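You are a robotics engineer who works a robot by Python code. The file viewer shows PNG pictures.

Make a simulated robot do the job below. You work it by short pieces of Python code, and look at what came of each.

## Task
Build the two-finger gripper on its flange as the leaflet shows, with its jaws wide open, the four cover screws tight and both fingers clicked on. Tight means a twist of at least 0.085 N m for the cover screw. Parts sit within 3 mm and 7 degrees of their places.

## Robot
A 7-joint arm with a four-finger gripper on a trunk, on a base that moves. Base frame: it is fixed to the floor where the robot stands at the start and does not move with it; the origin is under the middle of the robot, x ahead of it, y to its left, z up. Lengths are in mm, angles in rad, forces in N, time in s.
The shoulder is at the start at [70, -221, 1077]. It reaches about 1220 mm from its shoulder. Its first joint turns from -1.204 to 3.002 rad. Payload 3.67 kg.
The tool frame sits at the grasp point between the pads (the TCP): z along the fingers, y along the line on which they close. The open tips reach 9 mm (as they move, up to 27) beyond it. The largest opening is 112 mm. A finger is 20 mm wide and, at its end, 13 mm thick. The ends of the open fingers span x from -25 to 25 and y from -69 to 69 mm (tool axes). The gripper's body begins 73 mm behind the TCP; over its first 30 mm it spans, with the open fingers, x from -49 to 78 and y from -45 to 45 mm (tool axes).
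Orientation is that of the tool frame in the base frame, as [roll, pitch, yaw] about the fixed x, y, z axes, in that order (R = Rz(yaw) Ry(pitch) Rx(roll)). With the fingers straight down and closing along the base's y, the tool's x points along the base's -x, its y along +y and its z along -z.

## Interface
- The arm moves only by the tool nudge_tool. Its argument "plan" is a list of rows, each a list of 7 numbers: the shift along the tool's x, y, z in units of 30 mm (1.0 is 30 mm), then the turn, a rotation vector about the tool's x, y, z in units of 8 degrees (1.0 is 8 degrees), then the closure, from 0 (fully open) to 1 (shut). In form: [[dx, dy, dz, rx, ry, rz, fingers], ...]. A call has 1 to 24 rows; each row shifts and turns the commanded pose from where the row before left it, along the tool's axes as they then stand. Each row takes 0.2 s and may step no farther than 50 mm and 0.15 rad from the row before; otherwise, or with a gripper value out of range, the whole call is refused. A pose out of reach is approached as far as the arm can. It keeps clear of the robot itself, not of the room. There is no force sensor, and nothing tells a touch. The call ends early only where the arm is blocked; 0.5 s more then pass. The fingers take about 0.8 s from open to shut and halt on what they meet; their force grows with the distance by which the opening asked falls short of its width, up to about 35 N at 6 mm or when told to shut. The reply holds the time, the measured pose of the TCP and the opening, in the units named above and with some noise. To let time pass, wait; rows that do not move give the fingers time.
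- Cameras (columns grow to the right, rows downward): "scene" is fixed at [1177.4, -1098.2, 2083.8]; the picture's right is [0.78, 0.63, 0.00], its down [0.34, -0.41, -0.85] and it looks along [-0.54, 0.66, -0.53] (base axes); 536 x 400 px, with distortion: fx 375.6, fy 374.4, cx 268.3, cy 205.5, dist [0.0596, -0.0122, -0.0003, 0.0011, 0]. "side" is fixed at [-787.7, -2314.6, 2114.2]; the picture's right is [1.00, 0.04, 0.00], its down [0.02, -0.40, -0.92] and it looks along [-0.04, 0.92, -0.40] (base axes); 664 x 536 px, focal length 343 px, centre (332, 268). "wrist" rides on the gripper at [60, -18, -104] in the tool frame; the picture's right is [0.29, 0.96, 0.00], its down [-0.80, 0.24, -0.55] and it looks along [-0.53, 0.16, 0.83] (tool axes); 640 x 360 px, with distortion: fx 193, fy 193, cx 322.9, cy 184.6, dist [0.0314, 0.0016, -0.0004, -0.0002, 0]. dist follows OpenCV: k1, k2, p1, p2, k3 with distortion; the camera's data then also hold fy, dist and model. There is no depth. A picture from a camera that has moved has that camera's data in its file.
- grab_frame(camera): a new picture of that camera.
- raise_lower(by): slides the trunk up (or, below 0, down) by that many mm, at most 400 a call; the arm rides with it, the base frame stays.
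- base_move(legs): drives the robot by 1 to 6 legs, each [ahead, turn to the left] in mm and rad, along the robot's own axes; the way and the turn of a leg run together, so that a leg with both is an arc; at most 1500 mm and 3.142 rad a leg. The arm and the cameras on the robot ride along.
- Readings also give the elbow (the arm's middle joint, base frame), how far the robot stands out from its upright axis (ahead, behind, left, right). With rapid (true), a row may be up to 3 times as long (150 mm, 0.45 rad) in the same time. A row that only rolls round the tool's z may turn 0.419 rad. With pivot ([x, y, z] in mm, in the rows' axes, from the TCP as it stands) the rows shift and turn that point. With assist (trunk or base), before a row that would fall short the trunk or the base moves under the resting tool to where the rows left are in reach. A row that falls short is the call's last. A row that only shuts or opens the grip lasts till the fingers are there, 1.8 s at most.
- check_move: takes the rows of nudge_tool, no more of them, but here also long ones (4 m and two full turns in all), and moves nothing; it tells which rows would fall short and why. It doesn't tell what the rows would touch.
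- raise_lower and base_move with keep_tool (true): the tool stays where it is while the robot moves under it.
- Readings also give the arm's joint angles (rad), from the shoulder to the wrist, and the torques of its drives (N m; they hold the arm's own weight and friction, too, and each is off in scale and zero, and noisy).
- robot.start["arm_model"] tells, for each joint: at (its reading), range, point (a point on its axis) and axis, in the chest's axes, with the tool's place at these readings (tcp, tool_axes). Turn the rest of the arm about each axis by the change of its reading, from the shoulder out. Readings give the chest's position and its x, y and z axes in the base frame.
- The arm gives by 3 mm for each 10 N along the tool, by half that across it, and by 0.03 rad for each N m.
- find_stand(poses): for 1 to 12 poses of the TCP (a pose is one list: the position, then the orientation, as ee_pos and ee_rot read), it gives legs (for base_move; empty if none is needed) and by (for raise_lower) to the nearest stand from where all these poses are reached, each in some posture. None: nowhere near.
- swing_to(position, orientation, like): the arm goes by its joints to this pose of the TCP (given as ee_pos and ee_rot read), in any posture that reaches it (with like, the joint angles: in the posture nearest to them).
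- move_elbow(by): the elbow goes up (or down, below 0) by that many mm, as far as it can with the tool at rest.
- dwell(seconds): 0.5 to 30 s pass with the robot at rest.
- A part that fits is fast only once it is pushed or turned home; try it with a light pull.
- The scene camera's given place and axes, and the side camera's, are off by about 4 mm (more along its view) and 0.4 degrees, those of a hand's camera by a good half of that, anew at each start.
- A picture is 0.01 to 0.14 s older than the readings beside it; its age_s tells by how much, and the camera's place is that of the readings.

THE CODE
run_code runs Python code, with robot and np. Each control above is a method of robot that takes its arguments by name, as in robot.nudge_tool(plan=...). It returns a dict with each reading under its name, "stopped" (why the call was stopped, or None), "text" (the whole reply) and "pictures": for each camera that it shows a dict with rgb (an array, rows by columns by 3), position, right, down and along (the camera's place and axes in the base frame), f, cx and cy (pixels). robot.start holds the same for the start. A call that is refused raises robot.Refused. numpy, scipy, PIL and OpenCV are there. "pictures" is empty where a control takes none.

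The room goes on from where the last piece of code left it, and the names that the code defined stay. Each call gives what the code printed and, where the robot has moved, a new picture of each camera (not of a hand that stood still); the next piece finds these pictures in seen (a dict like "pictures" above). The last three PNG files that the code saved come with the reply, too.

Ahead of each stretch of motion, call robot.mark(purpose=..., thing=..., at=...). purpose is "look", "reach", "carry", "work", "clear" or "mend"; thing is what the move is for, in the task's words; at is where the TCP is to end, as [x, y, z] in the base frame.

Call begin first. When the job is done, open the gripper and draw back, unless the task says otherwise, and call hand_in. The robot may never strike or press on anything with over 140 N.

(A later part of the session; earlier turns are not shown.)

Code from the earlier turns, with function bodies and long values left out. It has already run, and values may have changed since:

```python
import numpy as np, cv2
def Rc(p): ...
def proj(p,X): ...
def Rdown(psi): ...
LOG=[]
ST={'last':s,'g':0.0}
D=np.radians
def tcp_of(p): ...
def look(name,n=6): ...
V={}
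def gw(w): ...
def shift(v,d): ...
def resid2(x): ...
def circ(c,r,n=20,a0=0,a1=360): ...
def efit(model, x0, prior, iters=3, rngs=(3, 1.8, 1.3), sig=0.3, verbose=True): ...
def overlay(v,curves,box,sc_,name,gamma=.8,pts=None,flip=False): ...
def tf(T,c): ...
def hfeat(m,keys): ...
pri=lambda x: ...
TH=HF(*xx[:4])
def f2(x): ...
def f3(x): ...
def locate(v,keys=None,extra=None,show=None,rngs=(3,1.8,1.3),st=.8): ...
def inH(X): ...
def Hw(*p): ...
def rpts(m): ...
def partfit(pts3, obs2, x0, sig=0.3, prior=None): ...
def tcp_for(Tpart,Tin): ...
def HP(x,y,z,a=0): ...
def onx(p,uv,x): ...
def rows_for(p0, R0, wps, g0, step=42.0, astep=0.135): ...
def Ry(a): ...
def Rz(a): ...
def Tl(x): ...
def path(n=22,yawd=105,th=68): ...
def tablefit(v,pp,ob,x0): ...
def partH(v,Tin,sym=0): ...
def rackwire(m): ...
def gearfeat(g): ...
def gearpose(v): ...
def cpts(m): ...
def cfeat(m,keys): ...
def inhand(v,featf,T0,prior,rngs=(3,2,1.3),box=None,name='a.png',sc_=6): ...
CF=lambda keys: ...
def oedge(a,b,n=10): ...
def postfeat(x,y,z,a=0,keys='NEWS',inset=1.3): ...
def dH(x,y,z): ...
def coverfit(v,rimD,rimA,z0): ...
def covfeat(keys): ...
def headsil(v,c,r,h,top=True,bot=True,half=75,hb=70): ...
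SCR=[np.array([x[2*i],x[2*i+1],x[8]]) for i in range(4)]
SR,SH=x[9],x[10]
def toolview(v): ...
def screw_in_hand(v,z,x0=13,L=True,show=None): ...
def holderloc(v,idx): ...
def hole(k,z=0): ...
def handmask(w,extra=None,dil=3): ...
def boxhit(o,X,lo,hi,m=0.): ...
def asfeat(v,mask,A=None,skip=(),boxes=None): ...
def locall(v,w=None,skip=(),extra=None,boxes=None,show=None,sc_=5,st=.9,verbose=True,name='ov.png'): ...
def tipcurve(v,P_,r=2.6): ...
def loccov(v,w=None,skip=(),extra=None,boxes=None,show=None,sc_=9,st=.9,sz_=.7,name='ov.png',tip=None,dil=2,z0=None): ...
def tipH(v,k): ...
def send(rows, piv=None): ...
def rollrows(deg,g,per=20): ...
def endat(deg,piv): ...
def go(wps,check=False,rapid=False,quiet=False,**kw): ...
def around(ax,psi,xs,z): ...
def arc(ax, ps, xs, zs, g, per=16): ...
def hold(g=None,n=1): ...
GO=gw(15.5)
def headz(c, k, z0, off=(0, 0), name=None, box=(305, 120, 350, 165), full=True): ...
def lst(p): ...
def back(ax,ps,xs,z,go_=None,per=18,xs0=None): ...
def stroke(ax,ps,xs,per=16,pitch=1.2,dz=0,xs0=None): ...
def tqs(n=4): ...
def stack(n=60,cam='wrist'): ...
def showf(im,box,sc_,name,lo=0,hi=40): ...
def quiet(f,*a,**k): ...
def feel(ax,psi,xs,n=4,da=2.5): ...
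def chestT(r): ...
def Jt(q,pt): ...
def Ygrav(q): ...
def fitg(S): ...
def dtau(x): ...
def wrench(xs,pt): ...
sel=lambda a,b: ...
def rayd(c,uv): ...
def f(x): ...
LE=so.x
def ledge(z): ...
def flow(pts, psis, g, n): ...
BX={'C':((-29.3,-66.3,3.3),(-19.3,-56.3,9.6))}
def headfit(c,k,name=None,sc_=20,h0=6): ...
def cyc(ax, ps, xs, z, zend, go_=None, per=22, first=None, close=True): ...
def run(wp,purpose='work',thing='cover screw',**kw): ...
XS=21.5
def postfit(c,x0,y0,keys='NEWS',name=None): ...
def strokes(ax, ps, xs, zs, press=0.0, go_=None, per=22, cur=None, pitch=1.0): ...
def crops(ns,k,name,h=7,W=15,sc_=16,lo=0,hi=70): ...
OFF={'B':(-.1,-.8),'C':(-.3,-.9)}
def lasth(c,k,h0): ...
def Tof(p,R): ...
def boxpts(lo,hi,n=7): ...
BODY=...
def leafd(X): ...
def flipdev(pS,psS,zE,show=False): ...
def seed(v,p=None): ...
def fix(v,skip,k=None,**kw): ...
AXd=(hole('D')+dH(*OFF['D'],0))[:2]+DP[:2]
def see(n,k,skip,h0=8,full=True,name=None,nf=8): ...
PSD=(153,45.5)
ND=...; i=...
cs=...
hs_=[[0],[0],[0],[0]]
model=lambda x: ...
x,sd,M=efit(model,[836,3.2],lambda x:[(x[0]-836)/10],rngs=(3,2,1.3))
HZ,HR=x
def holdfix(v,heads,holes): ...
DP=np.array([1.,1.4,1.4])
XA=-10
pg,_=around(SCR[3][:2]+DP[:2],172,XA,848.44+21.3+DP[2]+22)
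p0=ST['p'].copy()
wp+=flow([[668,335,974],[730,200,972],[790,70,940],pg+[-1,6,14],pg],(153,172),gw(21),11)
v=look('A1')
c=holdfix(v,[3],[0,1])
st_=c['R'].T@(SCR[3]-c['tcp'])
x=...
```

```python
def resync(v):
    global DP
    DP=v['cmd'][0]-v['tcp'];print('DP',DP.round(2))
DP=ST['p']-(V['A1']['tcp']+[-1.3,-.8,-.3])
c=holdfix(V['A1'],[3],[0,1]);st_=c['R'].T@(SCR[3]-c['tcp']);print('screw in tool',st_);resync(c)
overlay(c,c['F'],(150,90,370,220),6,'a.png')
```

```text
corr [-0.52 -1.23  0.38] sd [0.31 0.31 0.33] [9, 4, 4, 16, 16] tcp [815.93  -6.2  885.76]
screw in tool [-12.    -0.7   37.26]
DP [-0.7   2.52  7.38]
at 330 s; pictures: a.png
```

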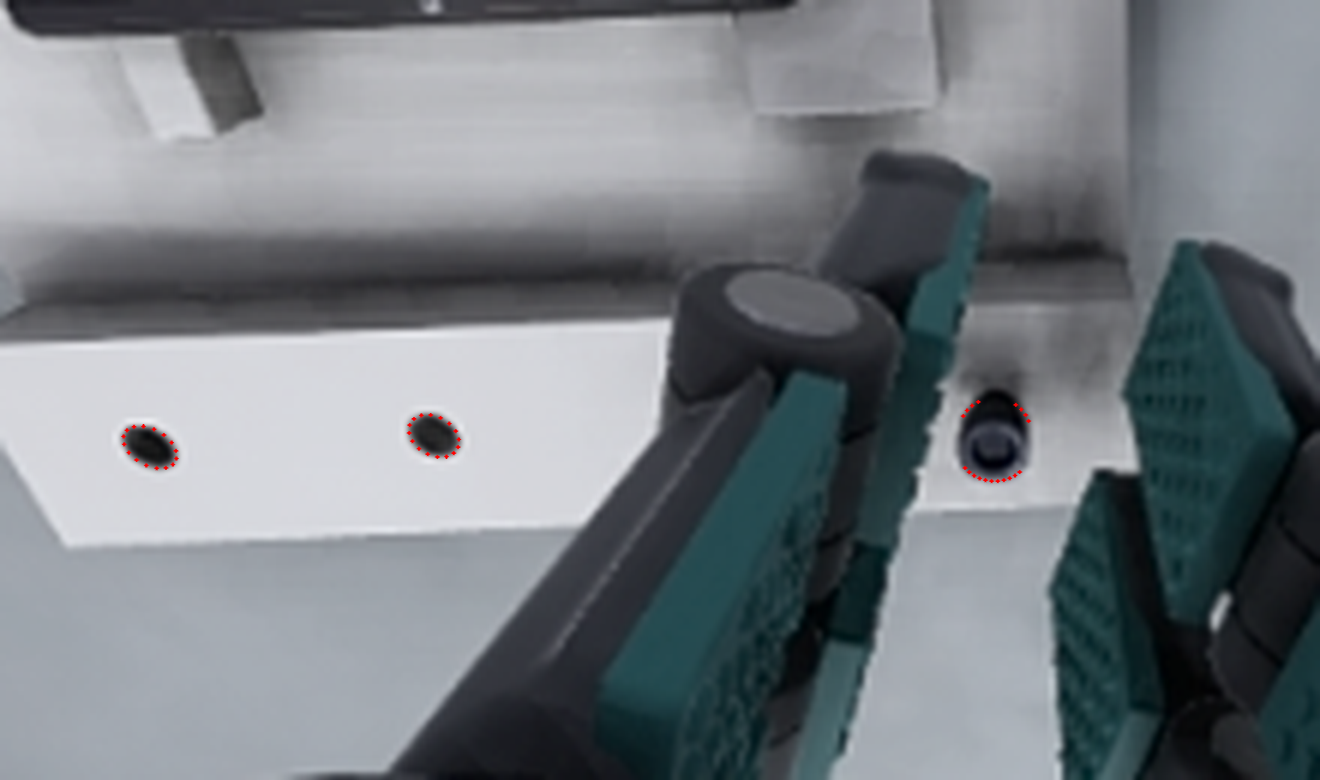

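```python
def rebase(c):
    # from here on my commanded position is the one that the picture gave
    global DP
    ST['p']=ST['p']-(c['cmd'][0]-c['tcp']);DP=np.zeros(3)
rebase(c)
dv_=c['R']@(st_-[XA,0,21.4])
r=go([(ST['p']+dv_*[1,1,.5],None,None),(ST['p']+dv_,None,None)])
v=look('A2');c=holdfix(v,[3],[0,1]);st_=c['R'].T@(SCR[3]-c['tcp']);print('screw in tool',st_,'tcp-cmd',c['tcp']-ST['p'])
overlay(c,c['F'],(130,110,370,240),5,'a.png')
if -11.2<st_[0]<-8.7 and abs(st_[1])<1.2 and 20<st_[2]<22.3:
    r=go(hold(1.0,1))
    v=look('A3');c=holdfix(v,[],[0,1]);st_=c['R'].T@(SCR[3]-c['tcp']);print('screw in tool',st_)
    robot.mark(purpose='carry',thing='cover screw',at=lst(hole('A',33)))
    r=go([(ST['p']+[0,0,24],None,None,14)])
    v=look('A4');overlay(toolview(v),[np.array([st_[0],0,st_[2]+z])+circ((0,0,0),r_,16)[0] for z,r_ in((0,SR),(6,SR),(18.25,2.6))],(296,145,341,190),18,'b.png',gamma=.6)
```

```text
2 rows; err [1.17 1.07 2.01] rot err [ 0.06 -0.24 -0.14]
t 330.8 pos [815.3  -4.1 871.9] rot [-3.14, -0.004, -0.142] w 21.3 stop None q [2.196, 1.292, 0.902, 2.161, -1.473, -1.429, -1.644] tq [40.72, -15.46, 9.94, -4.88, -0.21, -0.19, 0.23]
A2 cam-tcp [816.99  -3.06 870.64] yaw 171.85 tilt [0.4  0.19] | -read [ 1.69  1.04 -1.26] | -cmd [2.86 2.11 0.75]
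corr [0.33 0.6  1.75] sd [0.28 0.28 0.31] [6, 4, 4, 16, 16] tcp [814.44  -4.53 871.64]
screw in tool [-10.27   0.71  23.13] tcp-cmd [0.31 0.64 1.75]
at 331 s; pictures: scene, wrist, side, a.png
```

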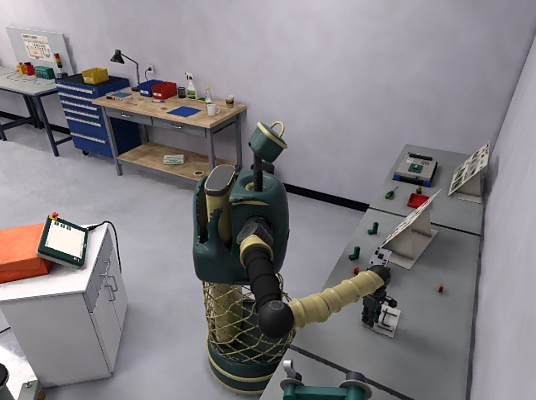

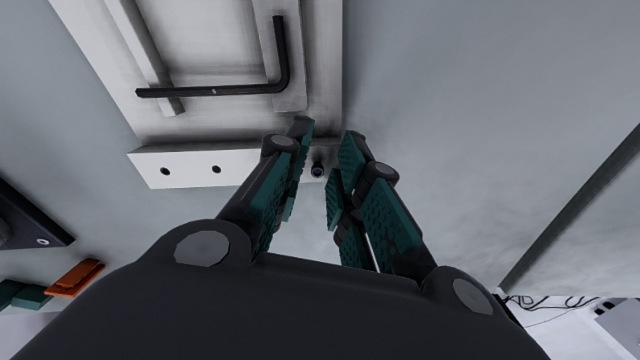

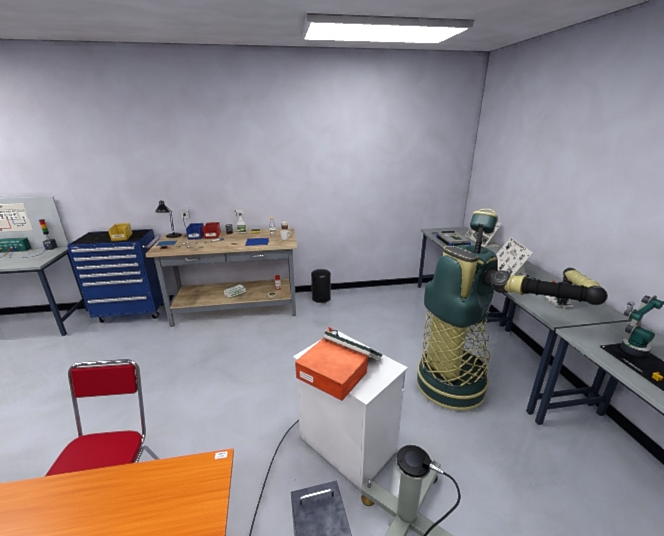

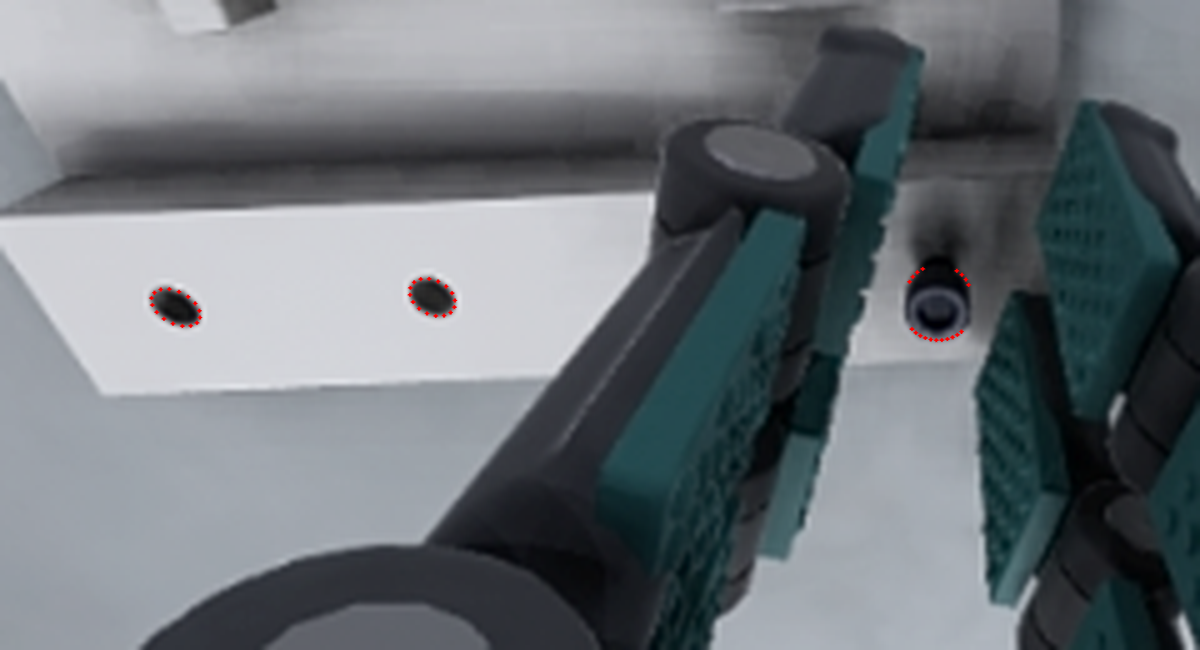

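```python
rebase(c);p1=ST['p']+c['R']@[-.2,.6,2.0]
r=go([(p1,None,None),(p1,None,None),(p1,None,1.0)])
v=look('A3');c=holdfix(v,[],[0,1]);st_=c['R'].T@(SCR[3]-c['tcp']);print('screw in tool',st_)
robot.mark(purpose='carry',thing='cover screw',at=lst(hole('A',33)))
r=go([(ST['p']+[0,0,24],None,None,14)])
v=look('A4');overlay(toolview(v),[np.array([st_[0],0,st_[2]+z])+circ((0,0,0),r_,16)[0] for z,r_ in((0,SR),(6,SR),(18.25,2.6))],(296,145,341,190),18,'b.png',gamma=.6)
```

```text
3 rows; err [-0.07  0.49 -0.34] rot err [ 0.06 -0.24 -0.14]
t 331.7 pos [814.1  -4.6 869.3] rot [-3.14, -0.004, -0.142] w 9.7 stop None q [2.196, 1.293, 0.901, 2.164, -1.477, -1.426, -1.642] tq [40.03, -16.82, 10.81, -5.17, -0.06, -0.29, 0.23]
A3 cam-tcp [815.36  -3.73 868.07] yaw 171.86 tilt [0.28 0.22] | -read [ 1.26  0.87 -1.23] | -cmd [ 1.19  1.36 -1.57]
corr [-0.8   0.44  0.05] sd [0.4  0.33 0.51] [16, 16] tcp [813.35  -4.65 869.7 ]
screw in tool [-9.15  0.41 21.21]
2 rows; err [-0.07  1.79 -0.14] rot err [ 0.06 -0.24 -0.14]
t 332.5 pos [814.1  -3.3 893.5] rot [-3.14, -0.004, -0.142] w 9.7 stop None q [2.232, 1.292, 0.915, 2.162, -1.443, -1.463, -1.646] tq [39.32, -18.03, 9.75, -5.89, -0.05, -0.36, 0.2]
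A4 cam-tcp [814.49  -3.43 894.36] yaw 171.94 tilt [0.29 0.21] | -read [ 0.39 -0.13  0.86] | -cmd [0.32 1.66 0.72]
at 333 s; pictures: scene, wrist, side, b.png
```

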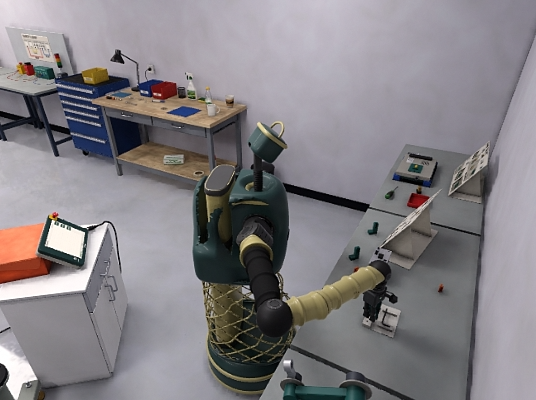

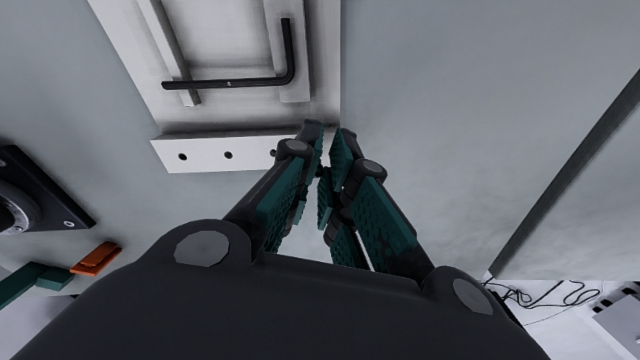

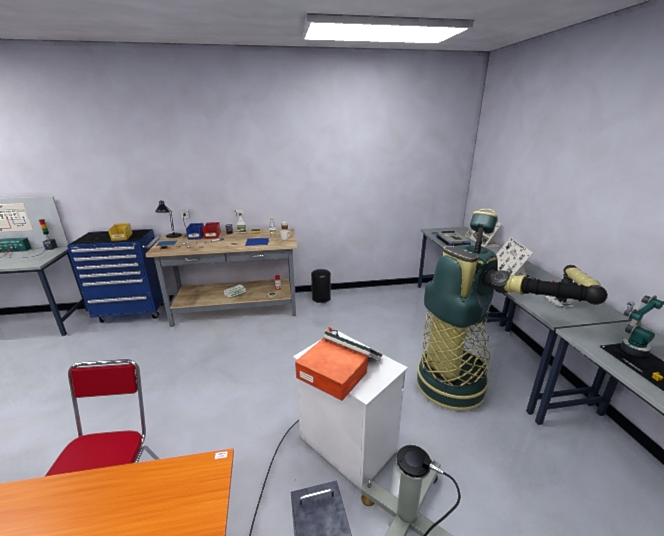

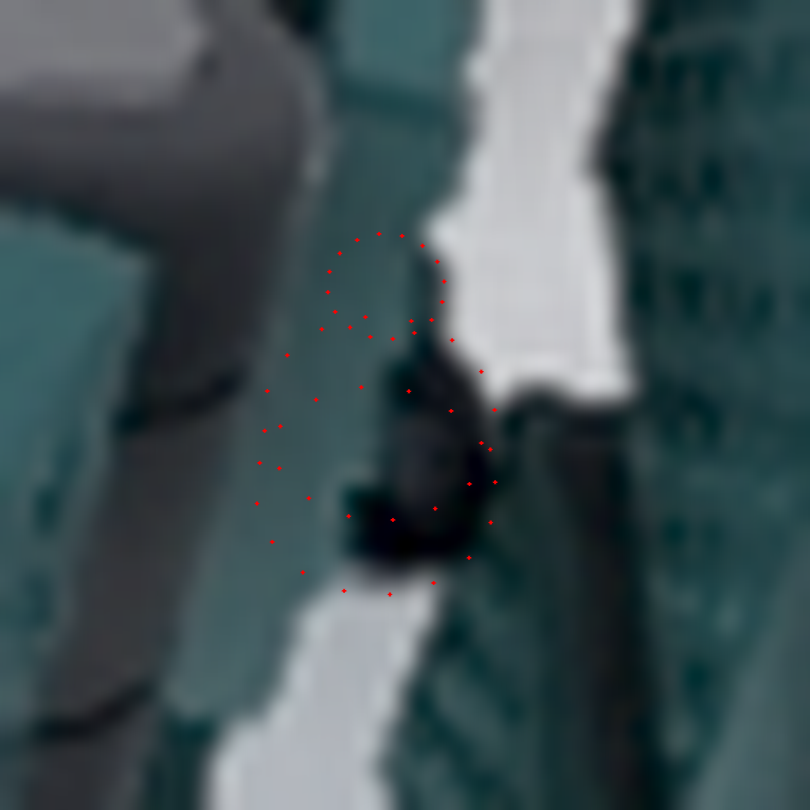

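```python
SP=np.array([-9.1,0,39.45]);BX['D']=((-28.9,55,3.3),(-18.9,65,9.6));SM=[np.array([[312,155],[326,155],[326,180],[312,180]])]
ST['p']=ST['p']+[-.5,.6,0]
PA0=172
pg,_=around(hole('A')[:2]+[0,-.4],PA0,SP[0],hole('A')[2]+SP[2]+4.5)
wp=flow([[800,70,950],[765,200,984],[728,335,984],pg+[1,-8,10],pg],(172,PA0),1.0,12)
print([lst(w[0]) for w in wp],[round(leafd(w[0]+BODY@w[1].T)) for w in wp])
robot.mark(purpose='carry',thing='cover screw',at=lst(pg-[0,0,12]))
r=go(wp,step=49.5)
v=look('A5');DP=ST['p']-(v['tcp']+[-1,-1,-.7]);c=fix(v,'ABCD',show=(200,20,440,220),sc_=5,tip=SP);d=tipH(c,'A')
```

```text
[[809.8, 20.4, 917.8], [804.6, 47.8, 938.3], [798.3, 77.7, 953.3], [789.9, 111.4, 966.2], [779.8, 147.6, 977.0], [769.3, 184.5, 983.3], [759.1, 221.3, 984.0], [748.2, 260.2, 984.0], [737.6, 298.2, 984.0], [728.9, 331.4, 984.0], [722.3, 358.6, 978.8], [719.8, 374.2, 964.8]] [362, 334, 304, 270, 234, 197, 160, 122, 86, 54, 28, 12]
12 rows; err [-1.19  2.26  0.43] rot err [ 0.06 -0.24 -0.14]
t 335.5 pos [718.6 376.5 965.2] rot [-3.14, -0.004, -0.142] w 9.7 stop None q [2.08, 0.504, 1.148, 1.841, -1.18, -1.316, -1.26] tq [62.31, -4.81, 9.73, -12.59, -0.1, -0.14, 0.24]
A5 cam-tcp [720.34 375.98 964.72] yaw 171.85 tilt [0.32 0.21] | -read [ 1.74 -0.52 -0.48] | -cmd [ 0.55  1.74 -0.05]
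oBA:24/-0.0 oAD:10/-0.1 oDC:11/0.1 oCB:14/0.1 sBn:8/0.2 sBi:8/0.0 sBo:8/0.1
corr [0.06 0.19 0.03] [-0.05  0.04  0.06] sd [0.23 0.25 0.26] tcp [717.76 373.94 964.72] yaw 171.91 tilt [0.28 0.16] tcp-cmd [-2.03 -0.31 -0.05]
tip [-1.92 -0.2   4.41]
at 336 s; pictures: scene, wrist, side, ov.png
```

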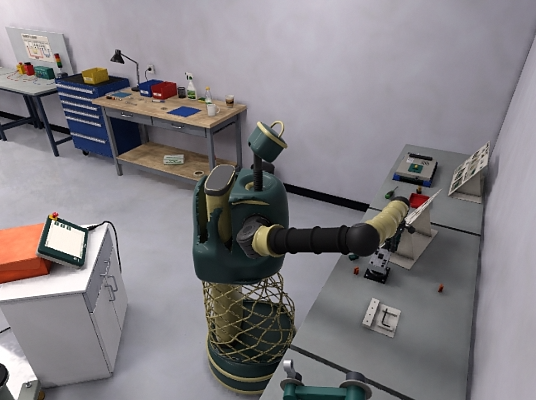

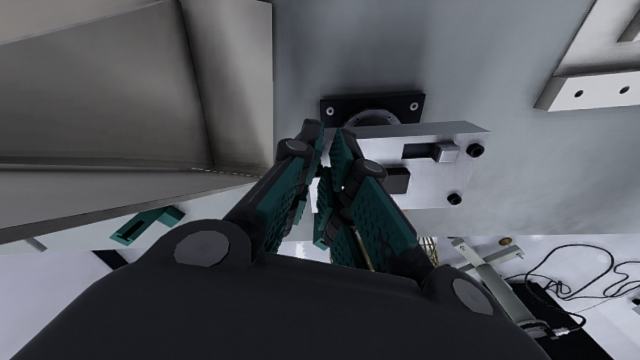

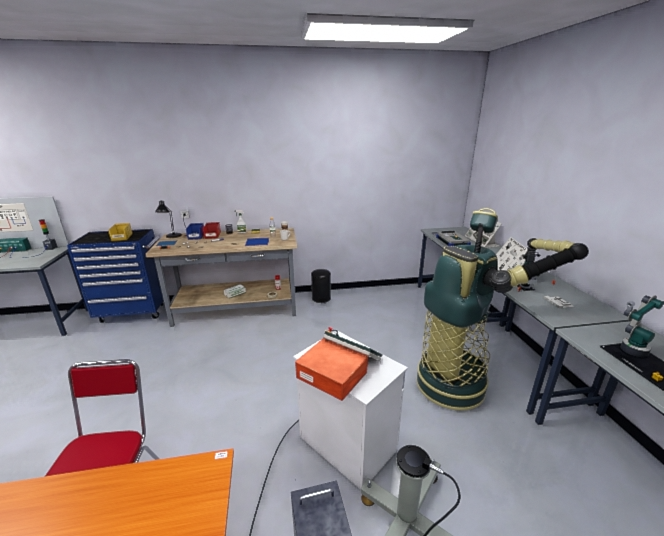

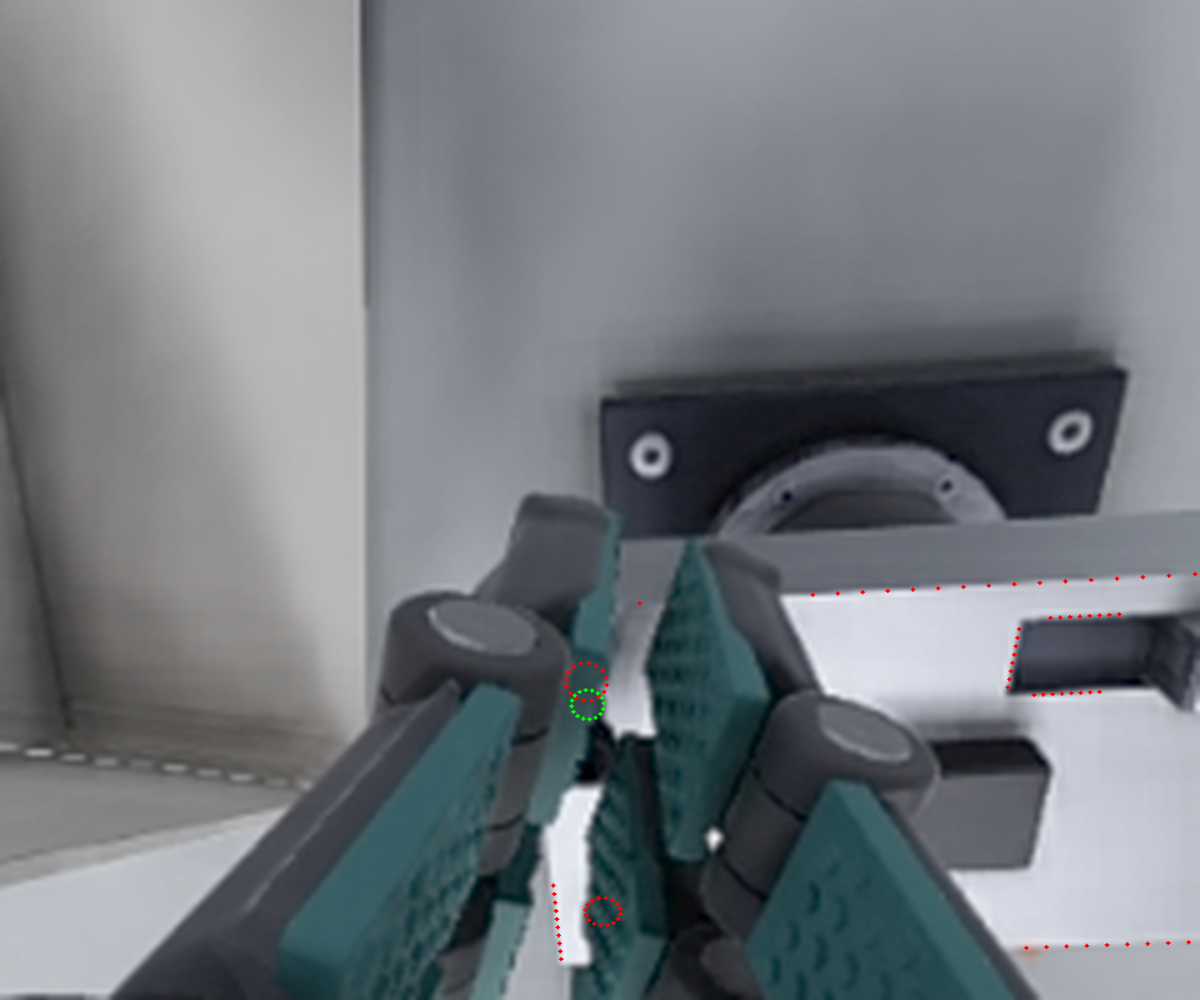

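```python
EL=ledge(np.linspace(828,1090,89));ok=(EL-c['position'])@Rc(c)[2]>15
un=np.array([1,0,-LE[2]])/np.hypot(1,LE[2])
overlay(c,[EL[ok]],(0,120,320,300),4,'a.png',gamma=.8,pts=proj(c,EL[ok]+un*5))
rebase(c);OFF['A']=(.1,-.5)
r=go([(ST['p']+TH[:3,:3]@(np.array([*OFF['A'],1.2])-d),None,None)])
v=look('A6');c=fix(v,'ABCD');d=tipH(c,'A')
```

```text
1 rows; err [2.4  2.75 0.29] rot err [ 0.06 -0.24 -0.14]
t 336.1 pos [722.2 376.8 961.8] rot [-3.14, -0.004, -0.142] w 9.7 stop None q [2.079, 0.504, 1.143, 1.84, -1.182, -1.312, -1.264] tq [63.8, -4.87, 9.74, -12.58, -0.04, -0.27, 0.11]
A6 cam-tcp [723.5  376.36 960.51] yaw 171.84 tilt [0.25 0.15] | -read [ 1.3  -0.44 -1.29] | -cmd [ 3.71  2.32 -1.  ]
oBA:23/0.0 oAD:11/-0.1 oDC:10/0.1 oCB:16/0.0 sBn:8/0.2 sBi:8/0.0 sBo:8/-0.0
corr [ 0.07  0.19 -0.1 ] [-0.06  0.04  0.1 ] sd [0.23 0.25 0.24] tcp [720.55 373.78 960.46] yaw 171.94 tilt [0.21 0.09] tcp-cmd [ 0.76 -0.27 -1.04]
tip [ 0.73 -0.96  0.16]
at 336 s; pictures: scene, wrist, side, a.png
```

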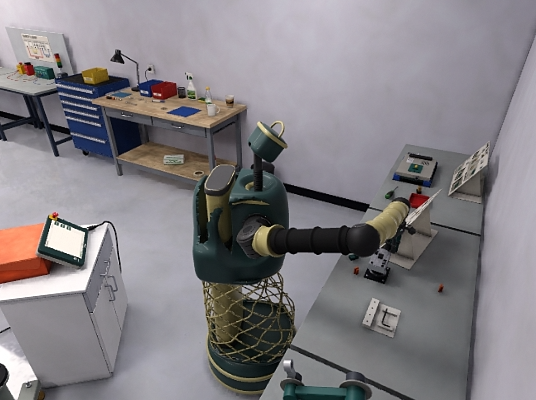

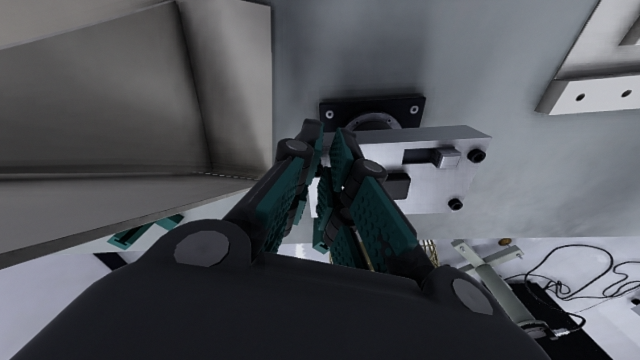

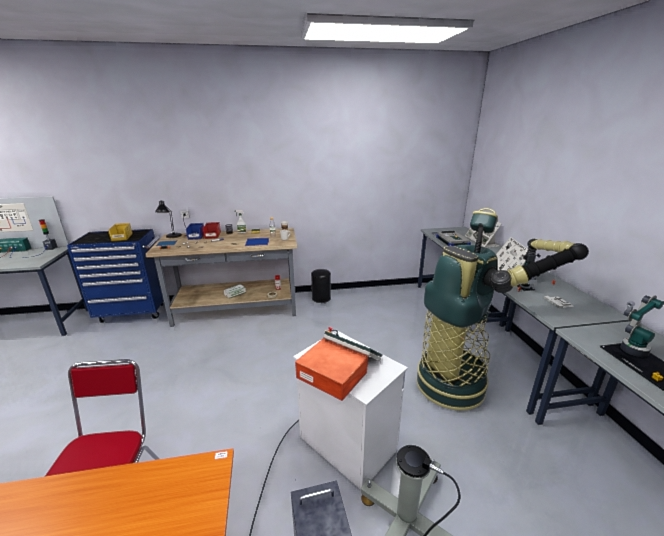

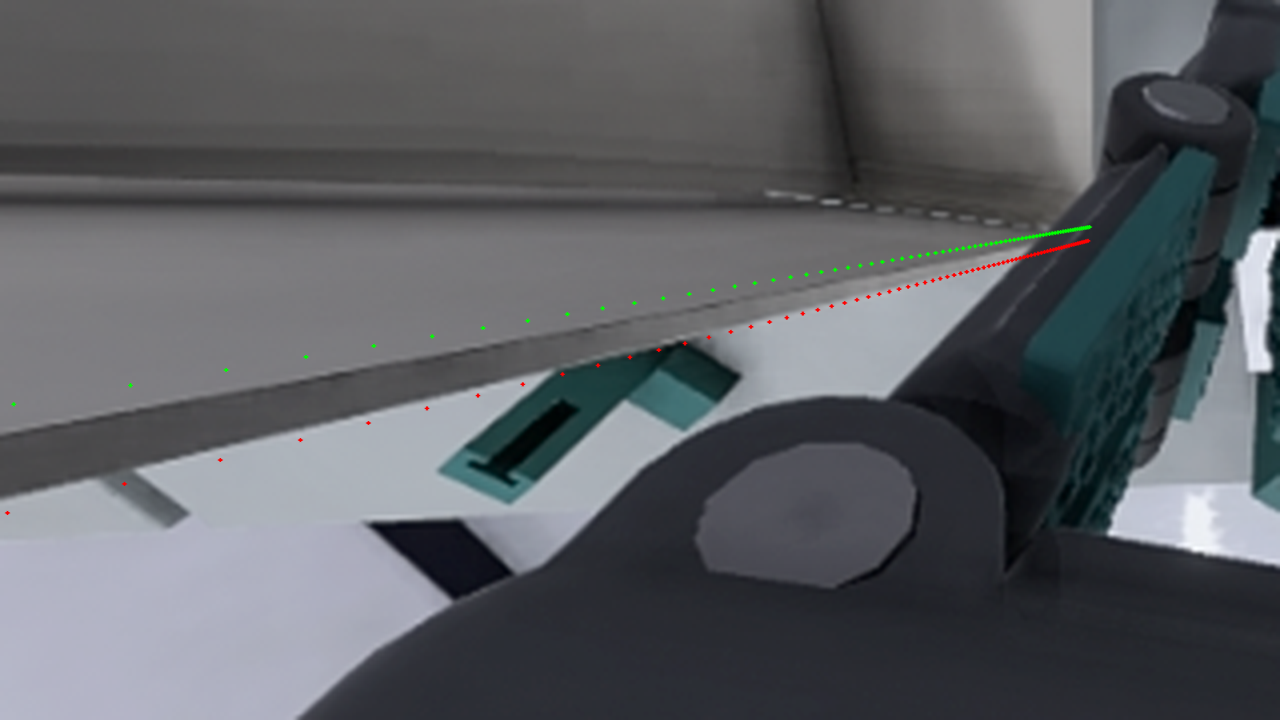

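```python
r=go([(ST['p']+dH(-.4,.4,0),None,None),(ST['p']+dH(-.4,.4,-5),None,None,3)])
v=look('A7');c=fix(v,'ABCD');d=tipH(c,'A');wrench([r],[SP[0],0,30])
print([ (ps,round(leafd(around(hole('A')[:2]+[0,-.4],ps,-9.5,948.3)[0]+BODY@Rdown(D(ps)).T),1)) for ps in range(180,-21,-10)])
```

```text
3 rows; err [1.78 1.44 1.19] rot err [ 0.06 -0.24 -0.14]
t 337.0 pos [721.1 375.8 957.7] rot [-3.14, -0.004, -0.142] w 9.7 stop None q [2.075, 0.503, 1.14, 1.841, -1.185, -1.306, -1.26] tq [64.43, -4.9, 10.26, -13.03, -0.14, -0.22, 0.18]
A7 cam-tcp [722.57 375.51 957.53] yaw 171.86 tilt [0.34 0.07] | -read [ 1.47 -0.29 -0.17] | -cmd [3.24 1.15 1.02]
oBA:23/0.1 oAD:13/-0.1 oDC:10/0.2 oCB:13/-0.0 sBn:8/0.2 sBi:8/0.2 sBo:8/0.1
corr [ 0.13  0.2  -0.11] [-0.04  0.07  0.13] sd [0.22 0.24 0.24] tcp [719.89 374.25 956.51] yaw 172.0 tilt [0.26 0.03] tcp-cmd [ 0.57 -0.11  0.  ]
tip [ 0.2  -0.42 -3.8 ]
1 F [ 1.1 -0.7 -0.3] M [-0.   -0.    0.01] sd [0.61 0.68 1.14 0.08]
[(180, np.float64(12.1)), (170, np.float64(10.1)), (160, np.float64(8.2)), (150, np.float64(8.3)), (140, np.float64(9.8)), (130, np.float64(5.7)), (120, np.float64(0.8)), (110, np.float64(5.0)), (100, np.float64(10.8)), (90, np.float64(18.0)), (80, np.float64(20.3)), (70, np.float64(20.4)), (60, np.float64(18.9)), (50, np.float64(15.6)), (40, np.float64(10.6)), (30, np.float64(5.7)), (20, np.float64(1.7)), (10, np.float64(6.3)), (0, np.float64(12.5)), (-10, np.float64(10.2)), (-20, np.float64(6.7))]
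at 337 s; pictures: scene, wrist, side
```

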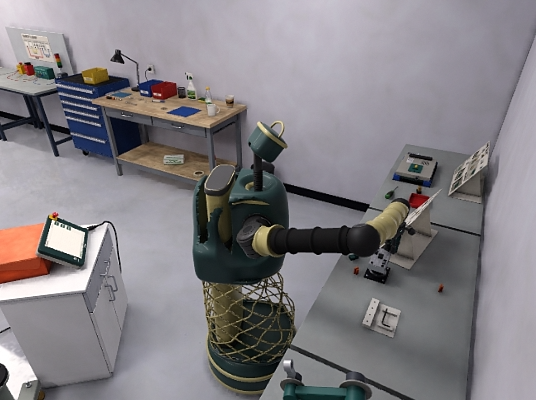

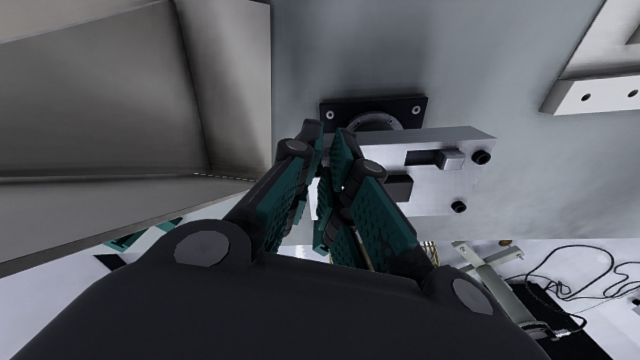

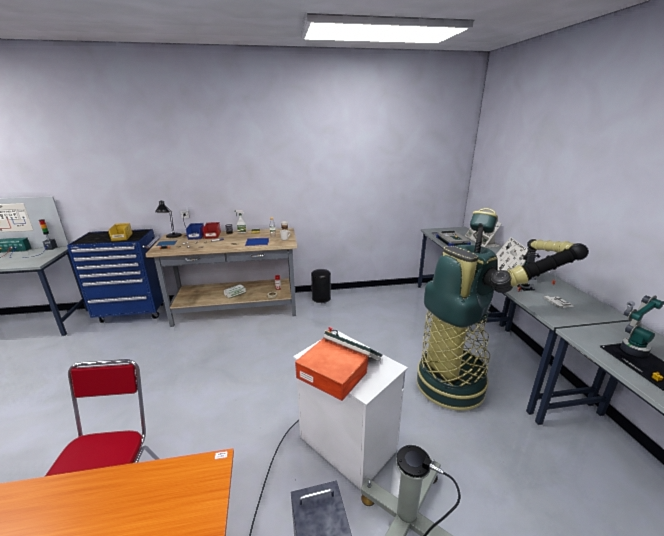

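```python
DP=np.array([-.4,.2,.4]);AXa=(hole('A')+dH(*OFF['A'],0))[:2]+DP[:2]
wp=[(*around(AXa,PA0,SP[0],950.3),1.0)]*2+arc(AXa,(PA0,120),(SP[0],)*2,(950.3,950.1),1.0,per=10.5)
r=run(wp);w_=wrench([r],[SP[0],0,30]);print(dtau(r).round(2))
v=look('A8');c=fix(v,'ABCD');d=tipH(c,'A')
if np.abs(w_[:2]).max()<5:
    r=run(arc(AXa,(120,-8),(SP[0],)*2,(950.1,949.8),1.0,per=13));NA=180;w_=wrench([r],[SP[0],0,30]);print(r['joint angles'])
    v=look('A9');c=fix(v,'ABCD');d=tipH(c,'A')
```

```text
1 F [ 1.  -1.9  5.8] M [ 0.   -0.   -0.04] sd [0.65 0.67 1.17 0.08]
[-3.24  0.21 -2.92  0.46 -0.55 -0.1  -0.02]
A8 cam-tcp [716.77 368.79 950.22] yaw 120.13 tilt [-0.08  0.07] | -read [ 0.67 -0.71 -3.48] | -cmd [1.64 1.03 0.12]
oBA:18/-0.1 oDC:26/-0.1 oCB:6/0.1 sBn:8/0.1 sDn:7/0.1 sBi:8/0.1 sDi:5/0.0 sBo:8/0.2 sDo:8/0.2
corr [0.15 0.13 0.03] [ 0.03 -0.01  0.22] sd [0.18 0.2  0.19] tcp [715.13 367.44 951.65] yaw 120.35 tilt [-0.07  0.1 ] tcp-cmd [-0.   -0.32  1.55]
tip [-0.41 -0.48 -8.6 ]
1 F [-0.2  0.8  6.1] M [ 0.   -0.01 -0.09] sd [0.7  0.67 1.28 0.08]
[2.419, 0.239, 0.675, 1.869, -0.764, -0.925, 1.642]
A9 cam-tcp [703.43 378.46 951.92] yaw -8.2 tilt [-0.07 -0.06] | -read [ 1.13  1.06 -0.38] | -cmd [1.87 1.55 2.12]
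oBA:12/-0.1 oAD:16/-0.2 oDC:34/-0.1 oCB:20/0.0 sBn:8/0.2 sDn:8/-0.1 sDi:8/-0.0 sBo:8/0.3 sDo:7/0.7
corr [-0.02 -0.02  0.01] [-0.08 -0.03  0.14] sd [0.17 0.17 0.19] tcp [702.24 376.4  950.8 ] yaw -8.05 tilt [-0.04 -0.14] tcp-cmd [ 0.67 -0.5   1.  ]
tip [ 0.26 -0.95 -9.47]
at 341 s; pictures: scene, wrist, side
```

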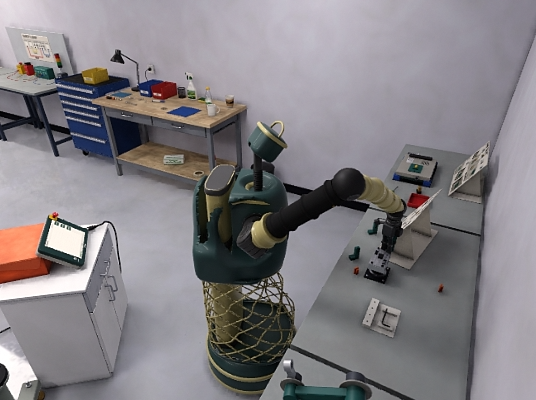

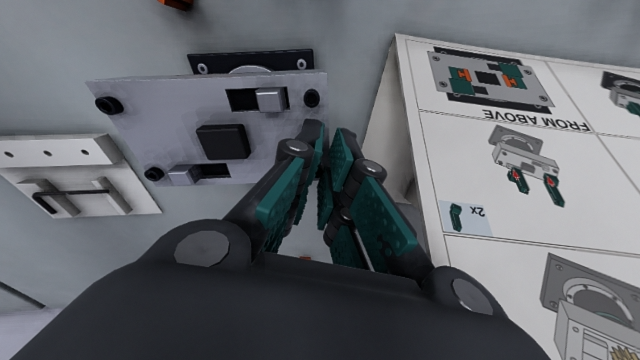

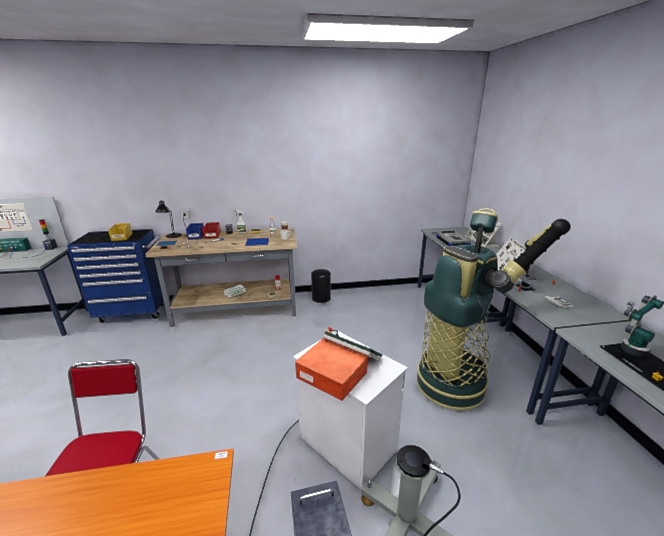

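```python
PSA=(180,-10);XA=-9.5;GA=gw(15)
def track(c,r,k,gain=.5):
    global DP
    e=ST['p']-c['tcp'];F=quiet(wrench,[r],[0,0,27])
    if (c['tcp']-hole(k))[2]<27.8 and F[2]>2:e[2]+=(F[2]-1)*.33
    DP=DP+gain*(e-DP);return F
def tz(N):return hole('A')[2]+max(28.3,10.7-N/360+21)+DP[2]
def axA():return (hole('A')+dH(*OFF['A'],0))[:2]+DP[:2]
r=run(hold(GA)+arc(AXa,(-8,PSA[0]),(SP[0],XA),(ST['p'][2]+.8,tz(NA)),GA,21))
HA=[]
for i in range(4):
    c=see('A1%d'%i,'A','ABCD',h0=10.7-NA/360,full=False,name='a.png' if i==0 else None);HA.append((NA,lasth(c,'A',10.7-NA/360)));F=track(c,r,'A');print('   N',NA,'F',F[:3].round(1),'DP',DP.round(1))
    if i==3:break
    ax=axA();z=ST['p'][2];ax0=(ST['p']+ST['R']@[XA,0,0])[:2]
    wp=hold(1.0)+arc(ax0,PSA,(XA,XA),(z,z-.55),1.0,21.2);wp+=[wp[-1]];NA+=190
    wp+=[(wp[-1][0],wp[-1][1],GA)]+arc(ax,PSA[::-1],(XA,XA),(z-.55,tz(NA)),GA,21.2)
    r=run(wp)
    if r['stopped']:break
```

```text
A10 t 343.9 w 14.5 axis in tool [-9.98 -0.51 31.24] tcp-cmd [ 0.8 -0.8 -0.3] head top over cover 10.50 side 0.43 [0.12 0.19]
   N 180 F [ 1.2 -0.8  2.7] DP [-0.6  0.5  0.4]
A11 t 348.9 w 14.6 axis in tool [-9.92 -0.2  31.3 ] tcp-cmd [ 1.  -0.6  0.2] head top over cover 10.17 side 0.47 [0.12 0.19]
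   N 370 F [ 0.5 -0.4  1.7] DP [-0.8  0.5  0.1]
A12 t 354.0 w 14.6 axis in tool [-9.9  -0.69 30.13] tcp-cmd [ 1.3 -1.2 -0.1] head top over cover 9.58 side 0.24 [0.12 0.19]
   N 560 F [ 0.7 -0.4  0.7] DP [-1.   0.9  0.1]
A13 t 359.3 w 14.6 axis in tool [-8.48 -0.53 29.  ] tcp-cmd [ 0.  -1.3 -0.7] head top over cover 9.15 side 0.31 [0.12 0.19]
   N 750 F [ 1.1 -0.6  0.3] DP [-0.5  1.1  0.4]
at 359 s; pictures: scene, wrist, side, a.png
```

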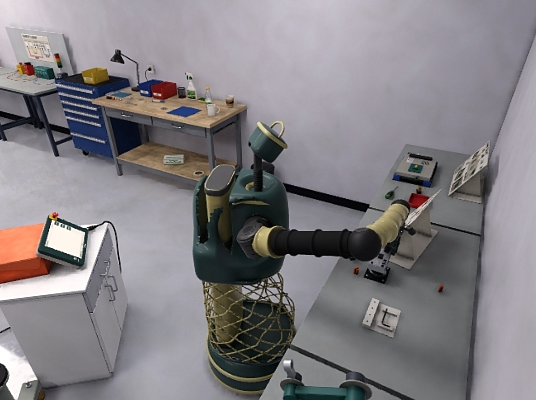

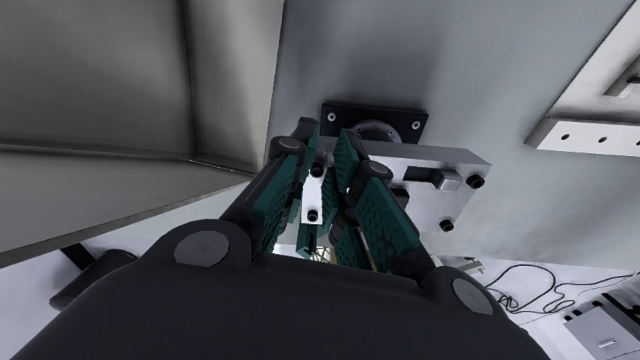

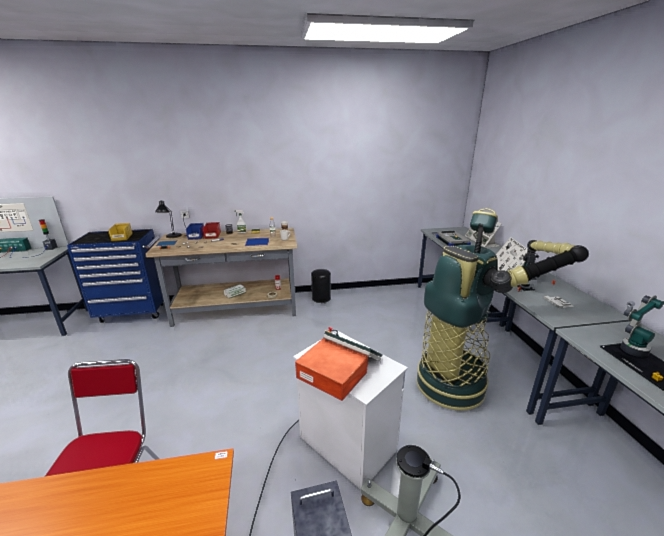

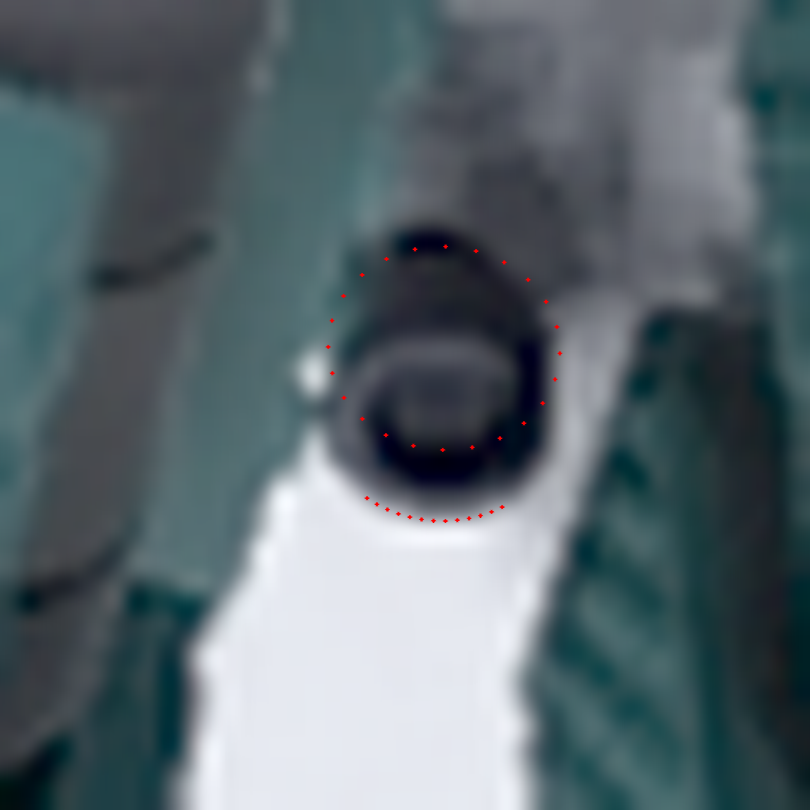

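```python
def tz(N):return hole('A')[2]+max(28.1,10.7-N/360+21)+DP[2]
for i in range(4,12):
    ax=axA();z=ST['p'][2];ax0=(ST['p']+ST['R']@[XA,0,0])[:2];dz=.5 if NA<1100 else 0
    wp=hold(1.0)+arc(ax0,PSA,(XA,XA),(z,z-dz),1.0,21.2);NA+=190
    if NA>1850:
        r=run(wp);print('   grip',r['gripper_width'],end=' ');wrench([r],[XA,0,24]);wp=hold(GA)
    else:wp+=[wp[-1],(wp[-1][0],wp[-1][1],GA)]
    wp+=arc(ax,PSA[::-1],(XA,XA),(z-dz,tz(NA)),GA,21.2)
    r=run(wp)
    if r['stopped']:break
    h0=max(6,11.15-NA/360);c=see('A1%d'%i,'A','ABCD',h0=h0,full=False,name='a.png');h=lasth(c,'A',h0);HA.append((NA,h));F=track(c,r,'A');print('   N',NA,'lag %.2f'%(h+NA/360-11.15),'F',F[:3].round(1),'DP',DP.round(1))
    if NA>2000 and h+NA/360-11.15>.4:break
```

```text
A14 t 364.6 w 14.6 axis in tool [-9.3  -0.8  27.96] tcp-cmd [ 0.4 -1.8 -1.5] head top over cover 8.50 side 0.22 [0.12 0.19]
   N 940 lag -0.06 F [ 0.8 -0.2  0. ] DP [-0.5  1.5  1. ]
A15 t 370.1 w 14.6 axis in tool [-9.87 -0.71 28.27] tcp-cmd [ 0.9 -2.1 -1.3] head top over cover 7.80 side 0.22 [0.12 0.19]
   N 1130 lag -0.24 F [ 1.2 -0.3  0.1] DP [-0.7  1.8  1.1]
A16 t 375.2 w 14.6 axis in tool [-9.45 -0.53 28.6 ] tcp-cmd [ 0.7 -2.3 -0.6] head top over cover 7.38 side 0.33 [0.12 0.19]
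   N 1320 lag -0.15 F [ 0.3 -0.4  1.3] DP [-0.7  2.   0.9]
A17 t 380.4 w 14.7 axis in tool [-10.09  -0.9   28.75] tcp-cmd [ 1.3 -2.8 -0.2] head top over cover 6.96 side 0.12 [0.13 0.2 ]
   N 1510 lag -0.04 F [ 0.5 -0.6  1.9] DP [-1.   2.4  0.6]
A18 t 385.7 w 14.7 axis in tool [-10.01  -1.03  28.18] tcp-cmd [ 1.6 -3.4 -0.5] head top over cover 6.54 side 0.20 [0.13 0.19]
   N 1700 lag 0.07 F [ 0.7 -0.1  1. ] DP [-1.3  2.9  0.5]
   grip 8.6 1 F [-5.8 -2.1  2.9] M [ 0.01 -0.02  0.07] sd [0.69 0.69 1.26 0.08]
A19 t 391.5 w 14.8 axis in tool [-9.35 -0.73 28.3 ] tcp-cmd [ 1.2 -3.6 -0.4] head top over cover 6.40 side 0.19 [0.12 0.19]
   N 1890 lag 0.45 F [ 0.8 -0.4  0.2] DP [-1.3  3.3  0.4]
   grip 8.8 1 F [-2.9 -1.7  2.8] M [-0.01 -0.    0.09] sd [0.68 0.69 1.25 0.08]
A110 t 397.0 w 14.6 axis in tool [-8.69 -1.13 28.86] tcp-cmd [ 0.4 -4.4  0.3] head top over cover 6.17 side 0.21 [0.13 0.2 ]
   N 2080 lag 0.72 F [ 0.4 -0.6  2.1] DP [-0.8  3.8  0.1]
at 397 s; pictures: scene, wrist, side, a.png
```

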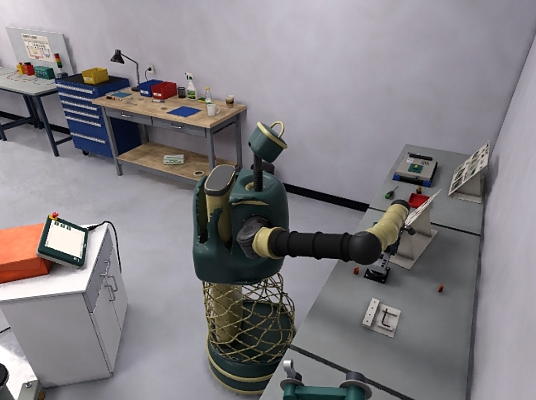

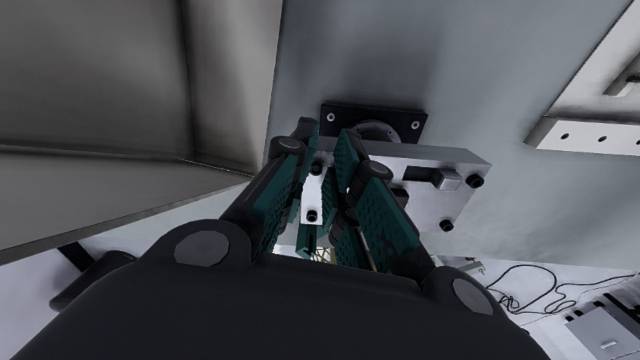

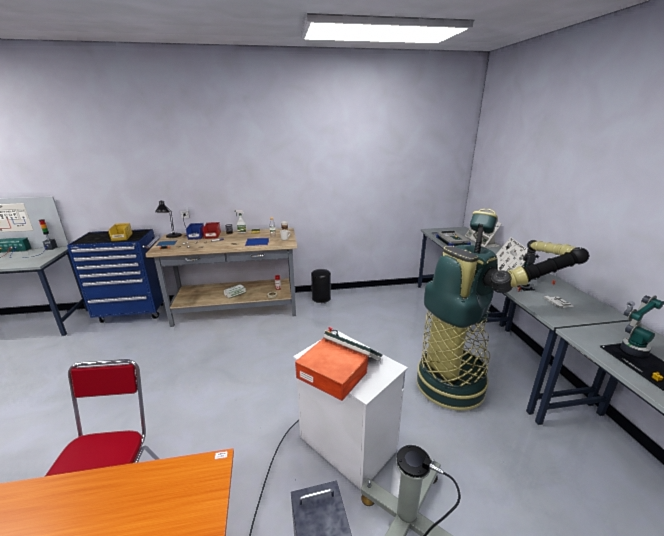

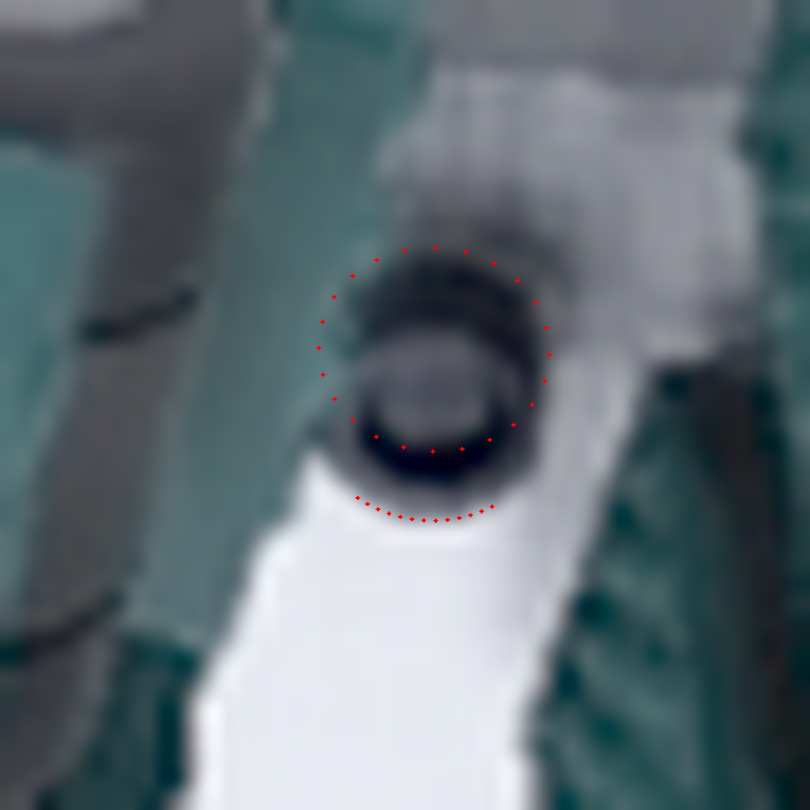

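```python
XA2=-10.8;hz=(c['tcp']-hole('A'))[2]
p1=ST['p']+ST['R']@[-(XA2-(-8.7)),-.7,0]+[0,0,27.3-hz-.8]
r=run([(p1,None,GA)]);c=see('A20','A','ABCD',h0=6,full=False);wrench([r],[0,0,27])
ax0=(ST['p']+ST['R']@[XA2,0,0])[:2];z=ST['p'][2]
r=run(hold(1.0)+arc(ax0,PSA,(XA2,XA2),(z,z),1.0,16));NA+=190;print('grip',r['gripper_width']);wrench([r],[XA2,0,24])
v=look('A21');c=fix(v,'ABCD','A');print(c['R'].T@(hole('A')+dH(*OFF['A'],0)-c['tcp']))
```

```text
A20 t 397.5 w 14.6 axis in tool [-9.99 -0.18 27.23] tcp-cmd [-0.4 -4.1  1.1] head top over cover 6.22 side 0.25 [0.12 0.2 ]
1 F [ 1.8 -1.6  5. ] M [-0.01  0.   -0.06] sd [0.62 0.68 1.13 0.08]
grip 9.6
1 F [0.6 2.  5.6] M [-0.   -0.02  0.04] sd [0.68 0.69 1.25 0.08]
A21 cam-tcp [700.45 378.56 948.87] yaw -10.5 tilt [-0.12 -0.01] | -read [-1.75 -0.54 -0.23] | -cmd [ 0.56 -2.73  1.88]
oBA:12/-0.1 oAD:9/-0.1 oDC:34/-0.1 oCB:21/0.1 sBn:8/0.2 sDn:8/-0.1 sDi:8/0.1 sBo:8/0.1 sDo:8/0.7
corr [0.03 0.06 0.05] [-0.08  0.01  0.06] sd [0.17 0.16 0.2 ] tcp [701.82 376.95 949.03] yaw -10.43 tilt [-0.13 -0.08] tcp-cmd [ 1.93 -4.34  2.05]
[-9.33  0.23 28.2 ]
at 401 s; pictures: scene, wrist, side
```

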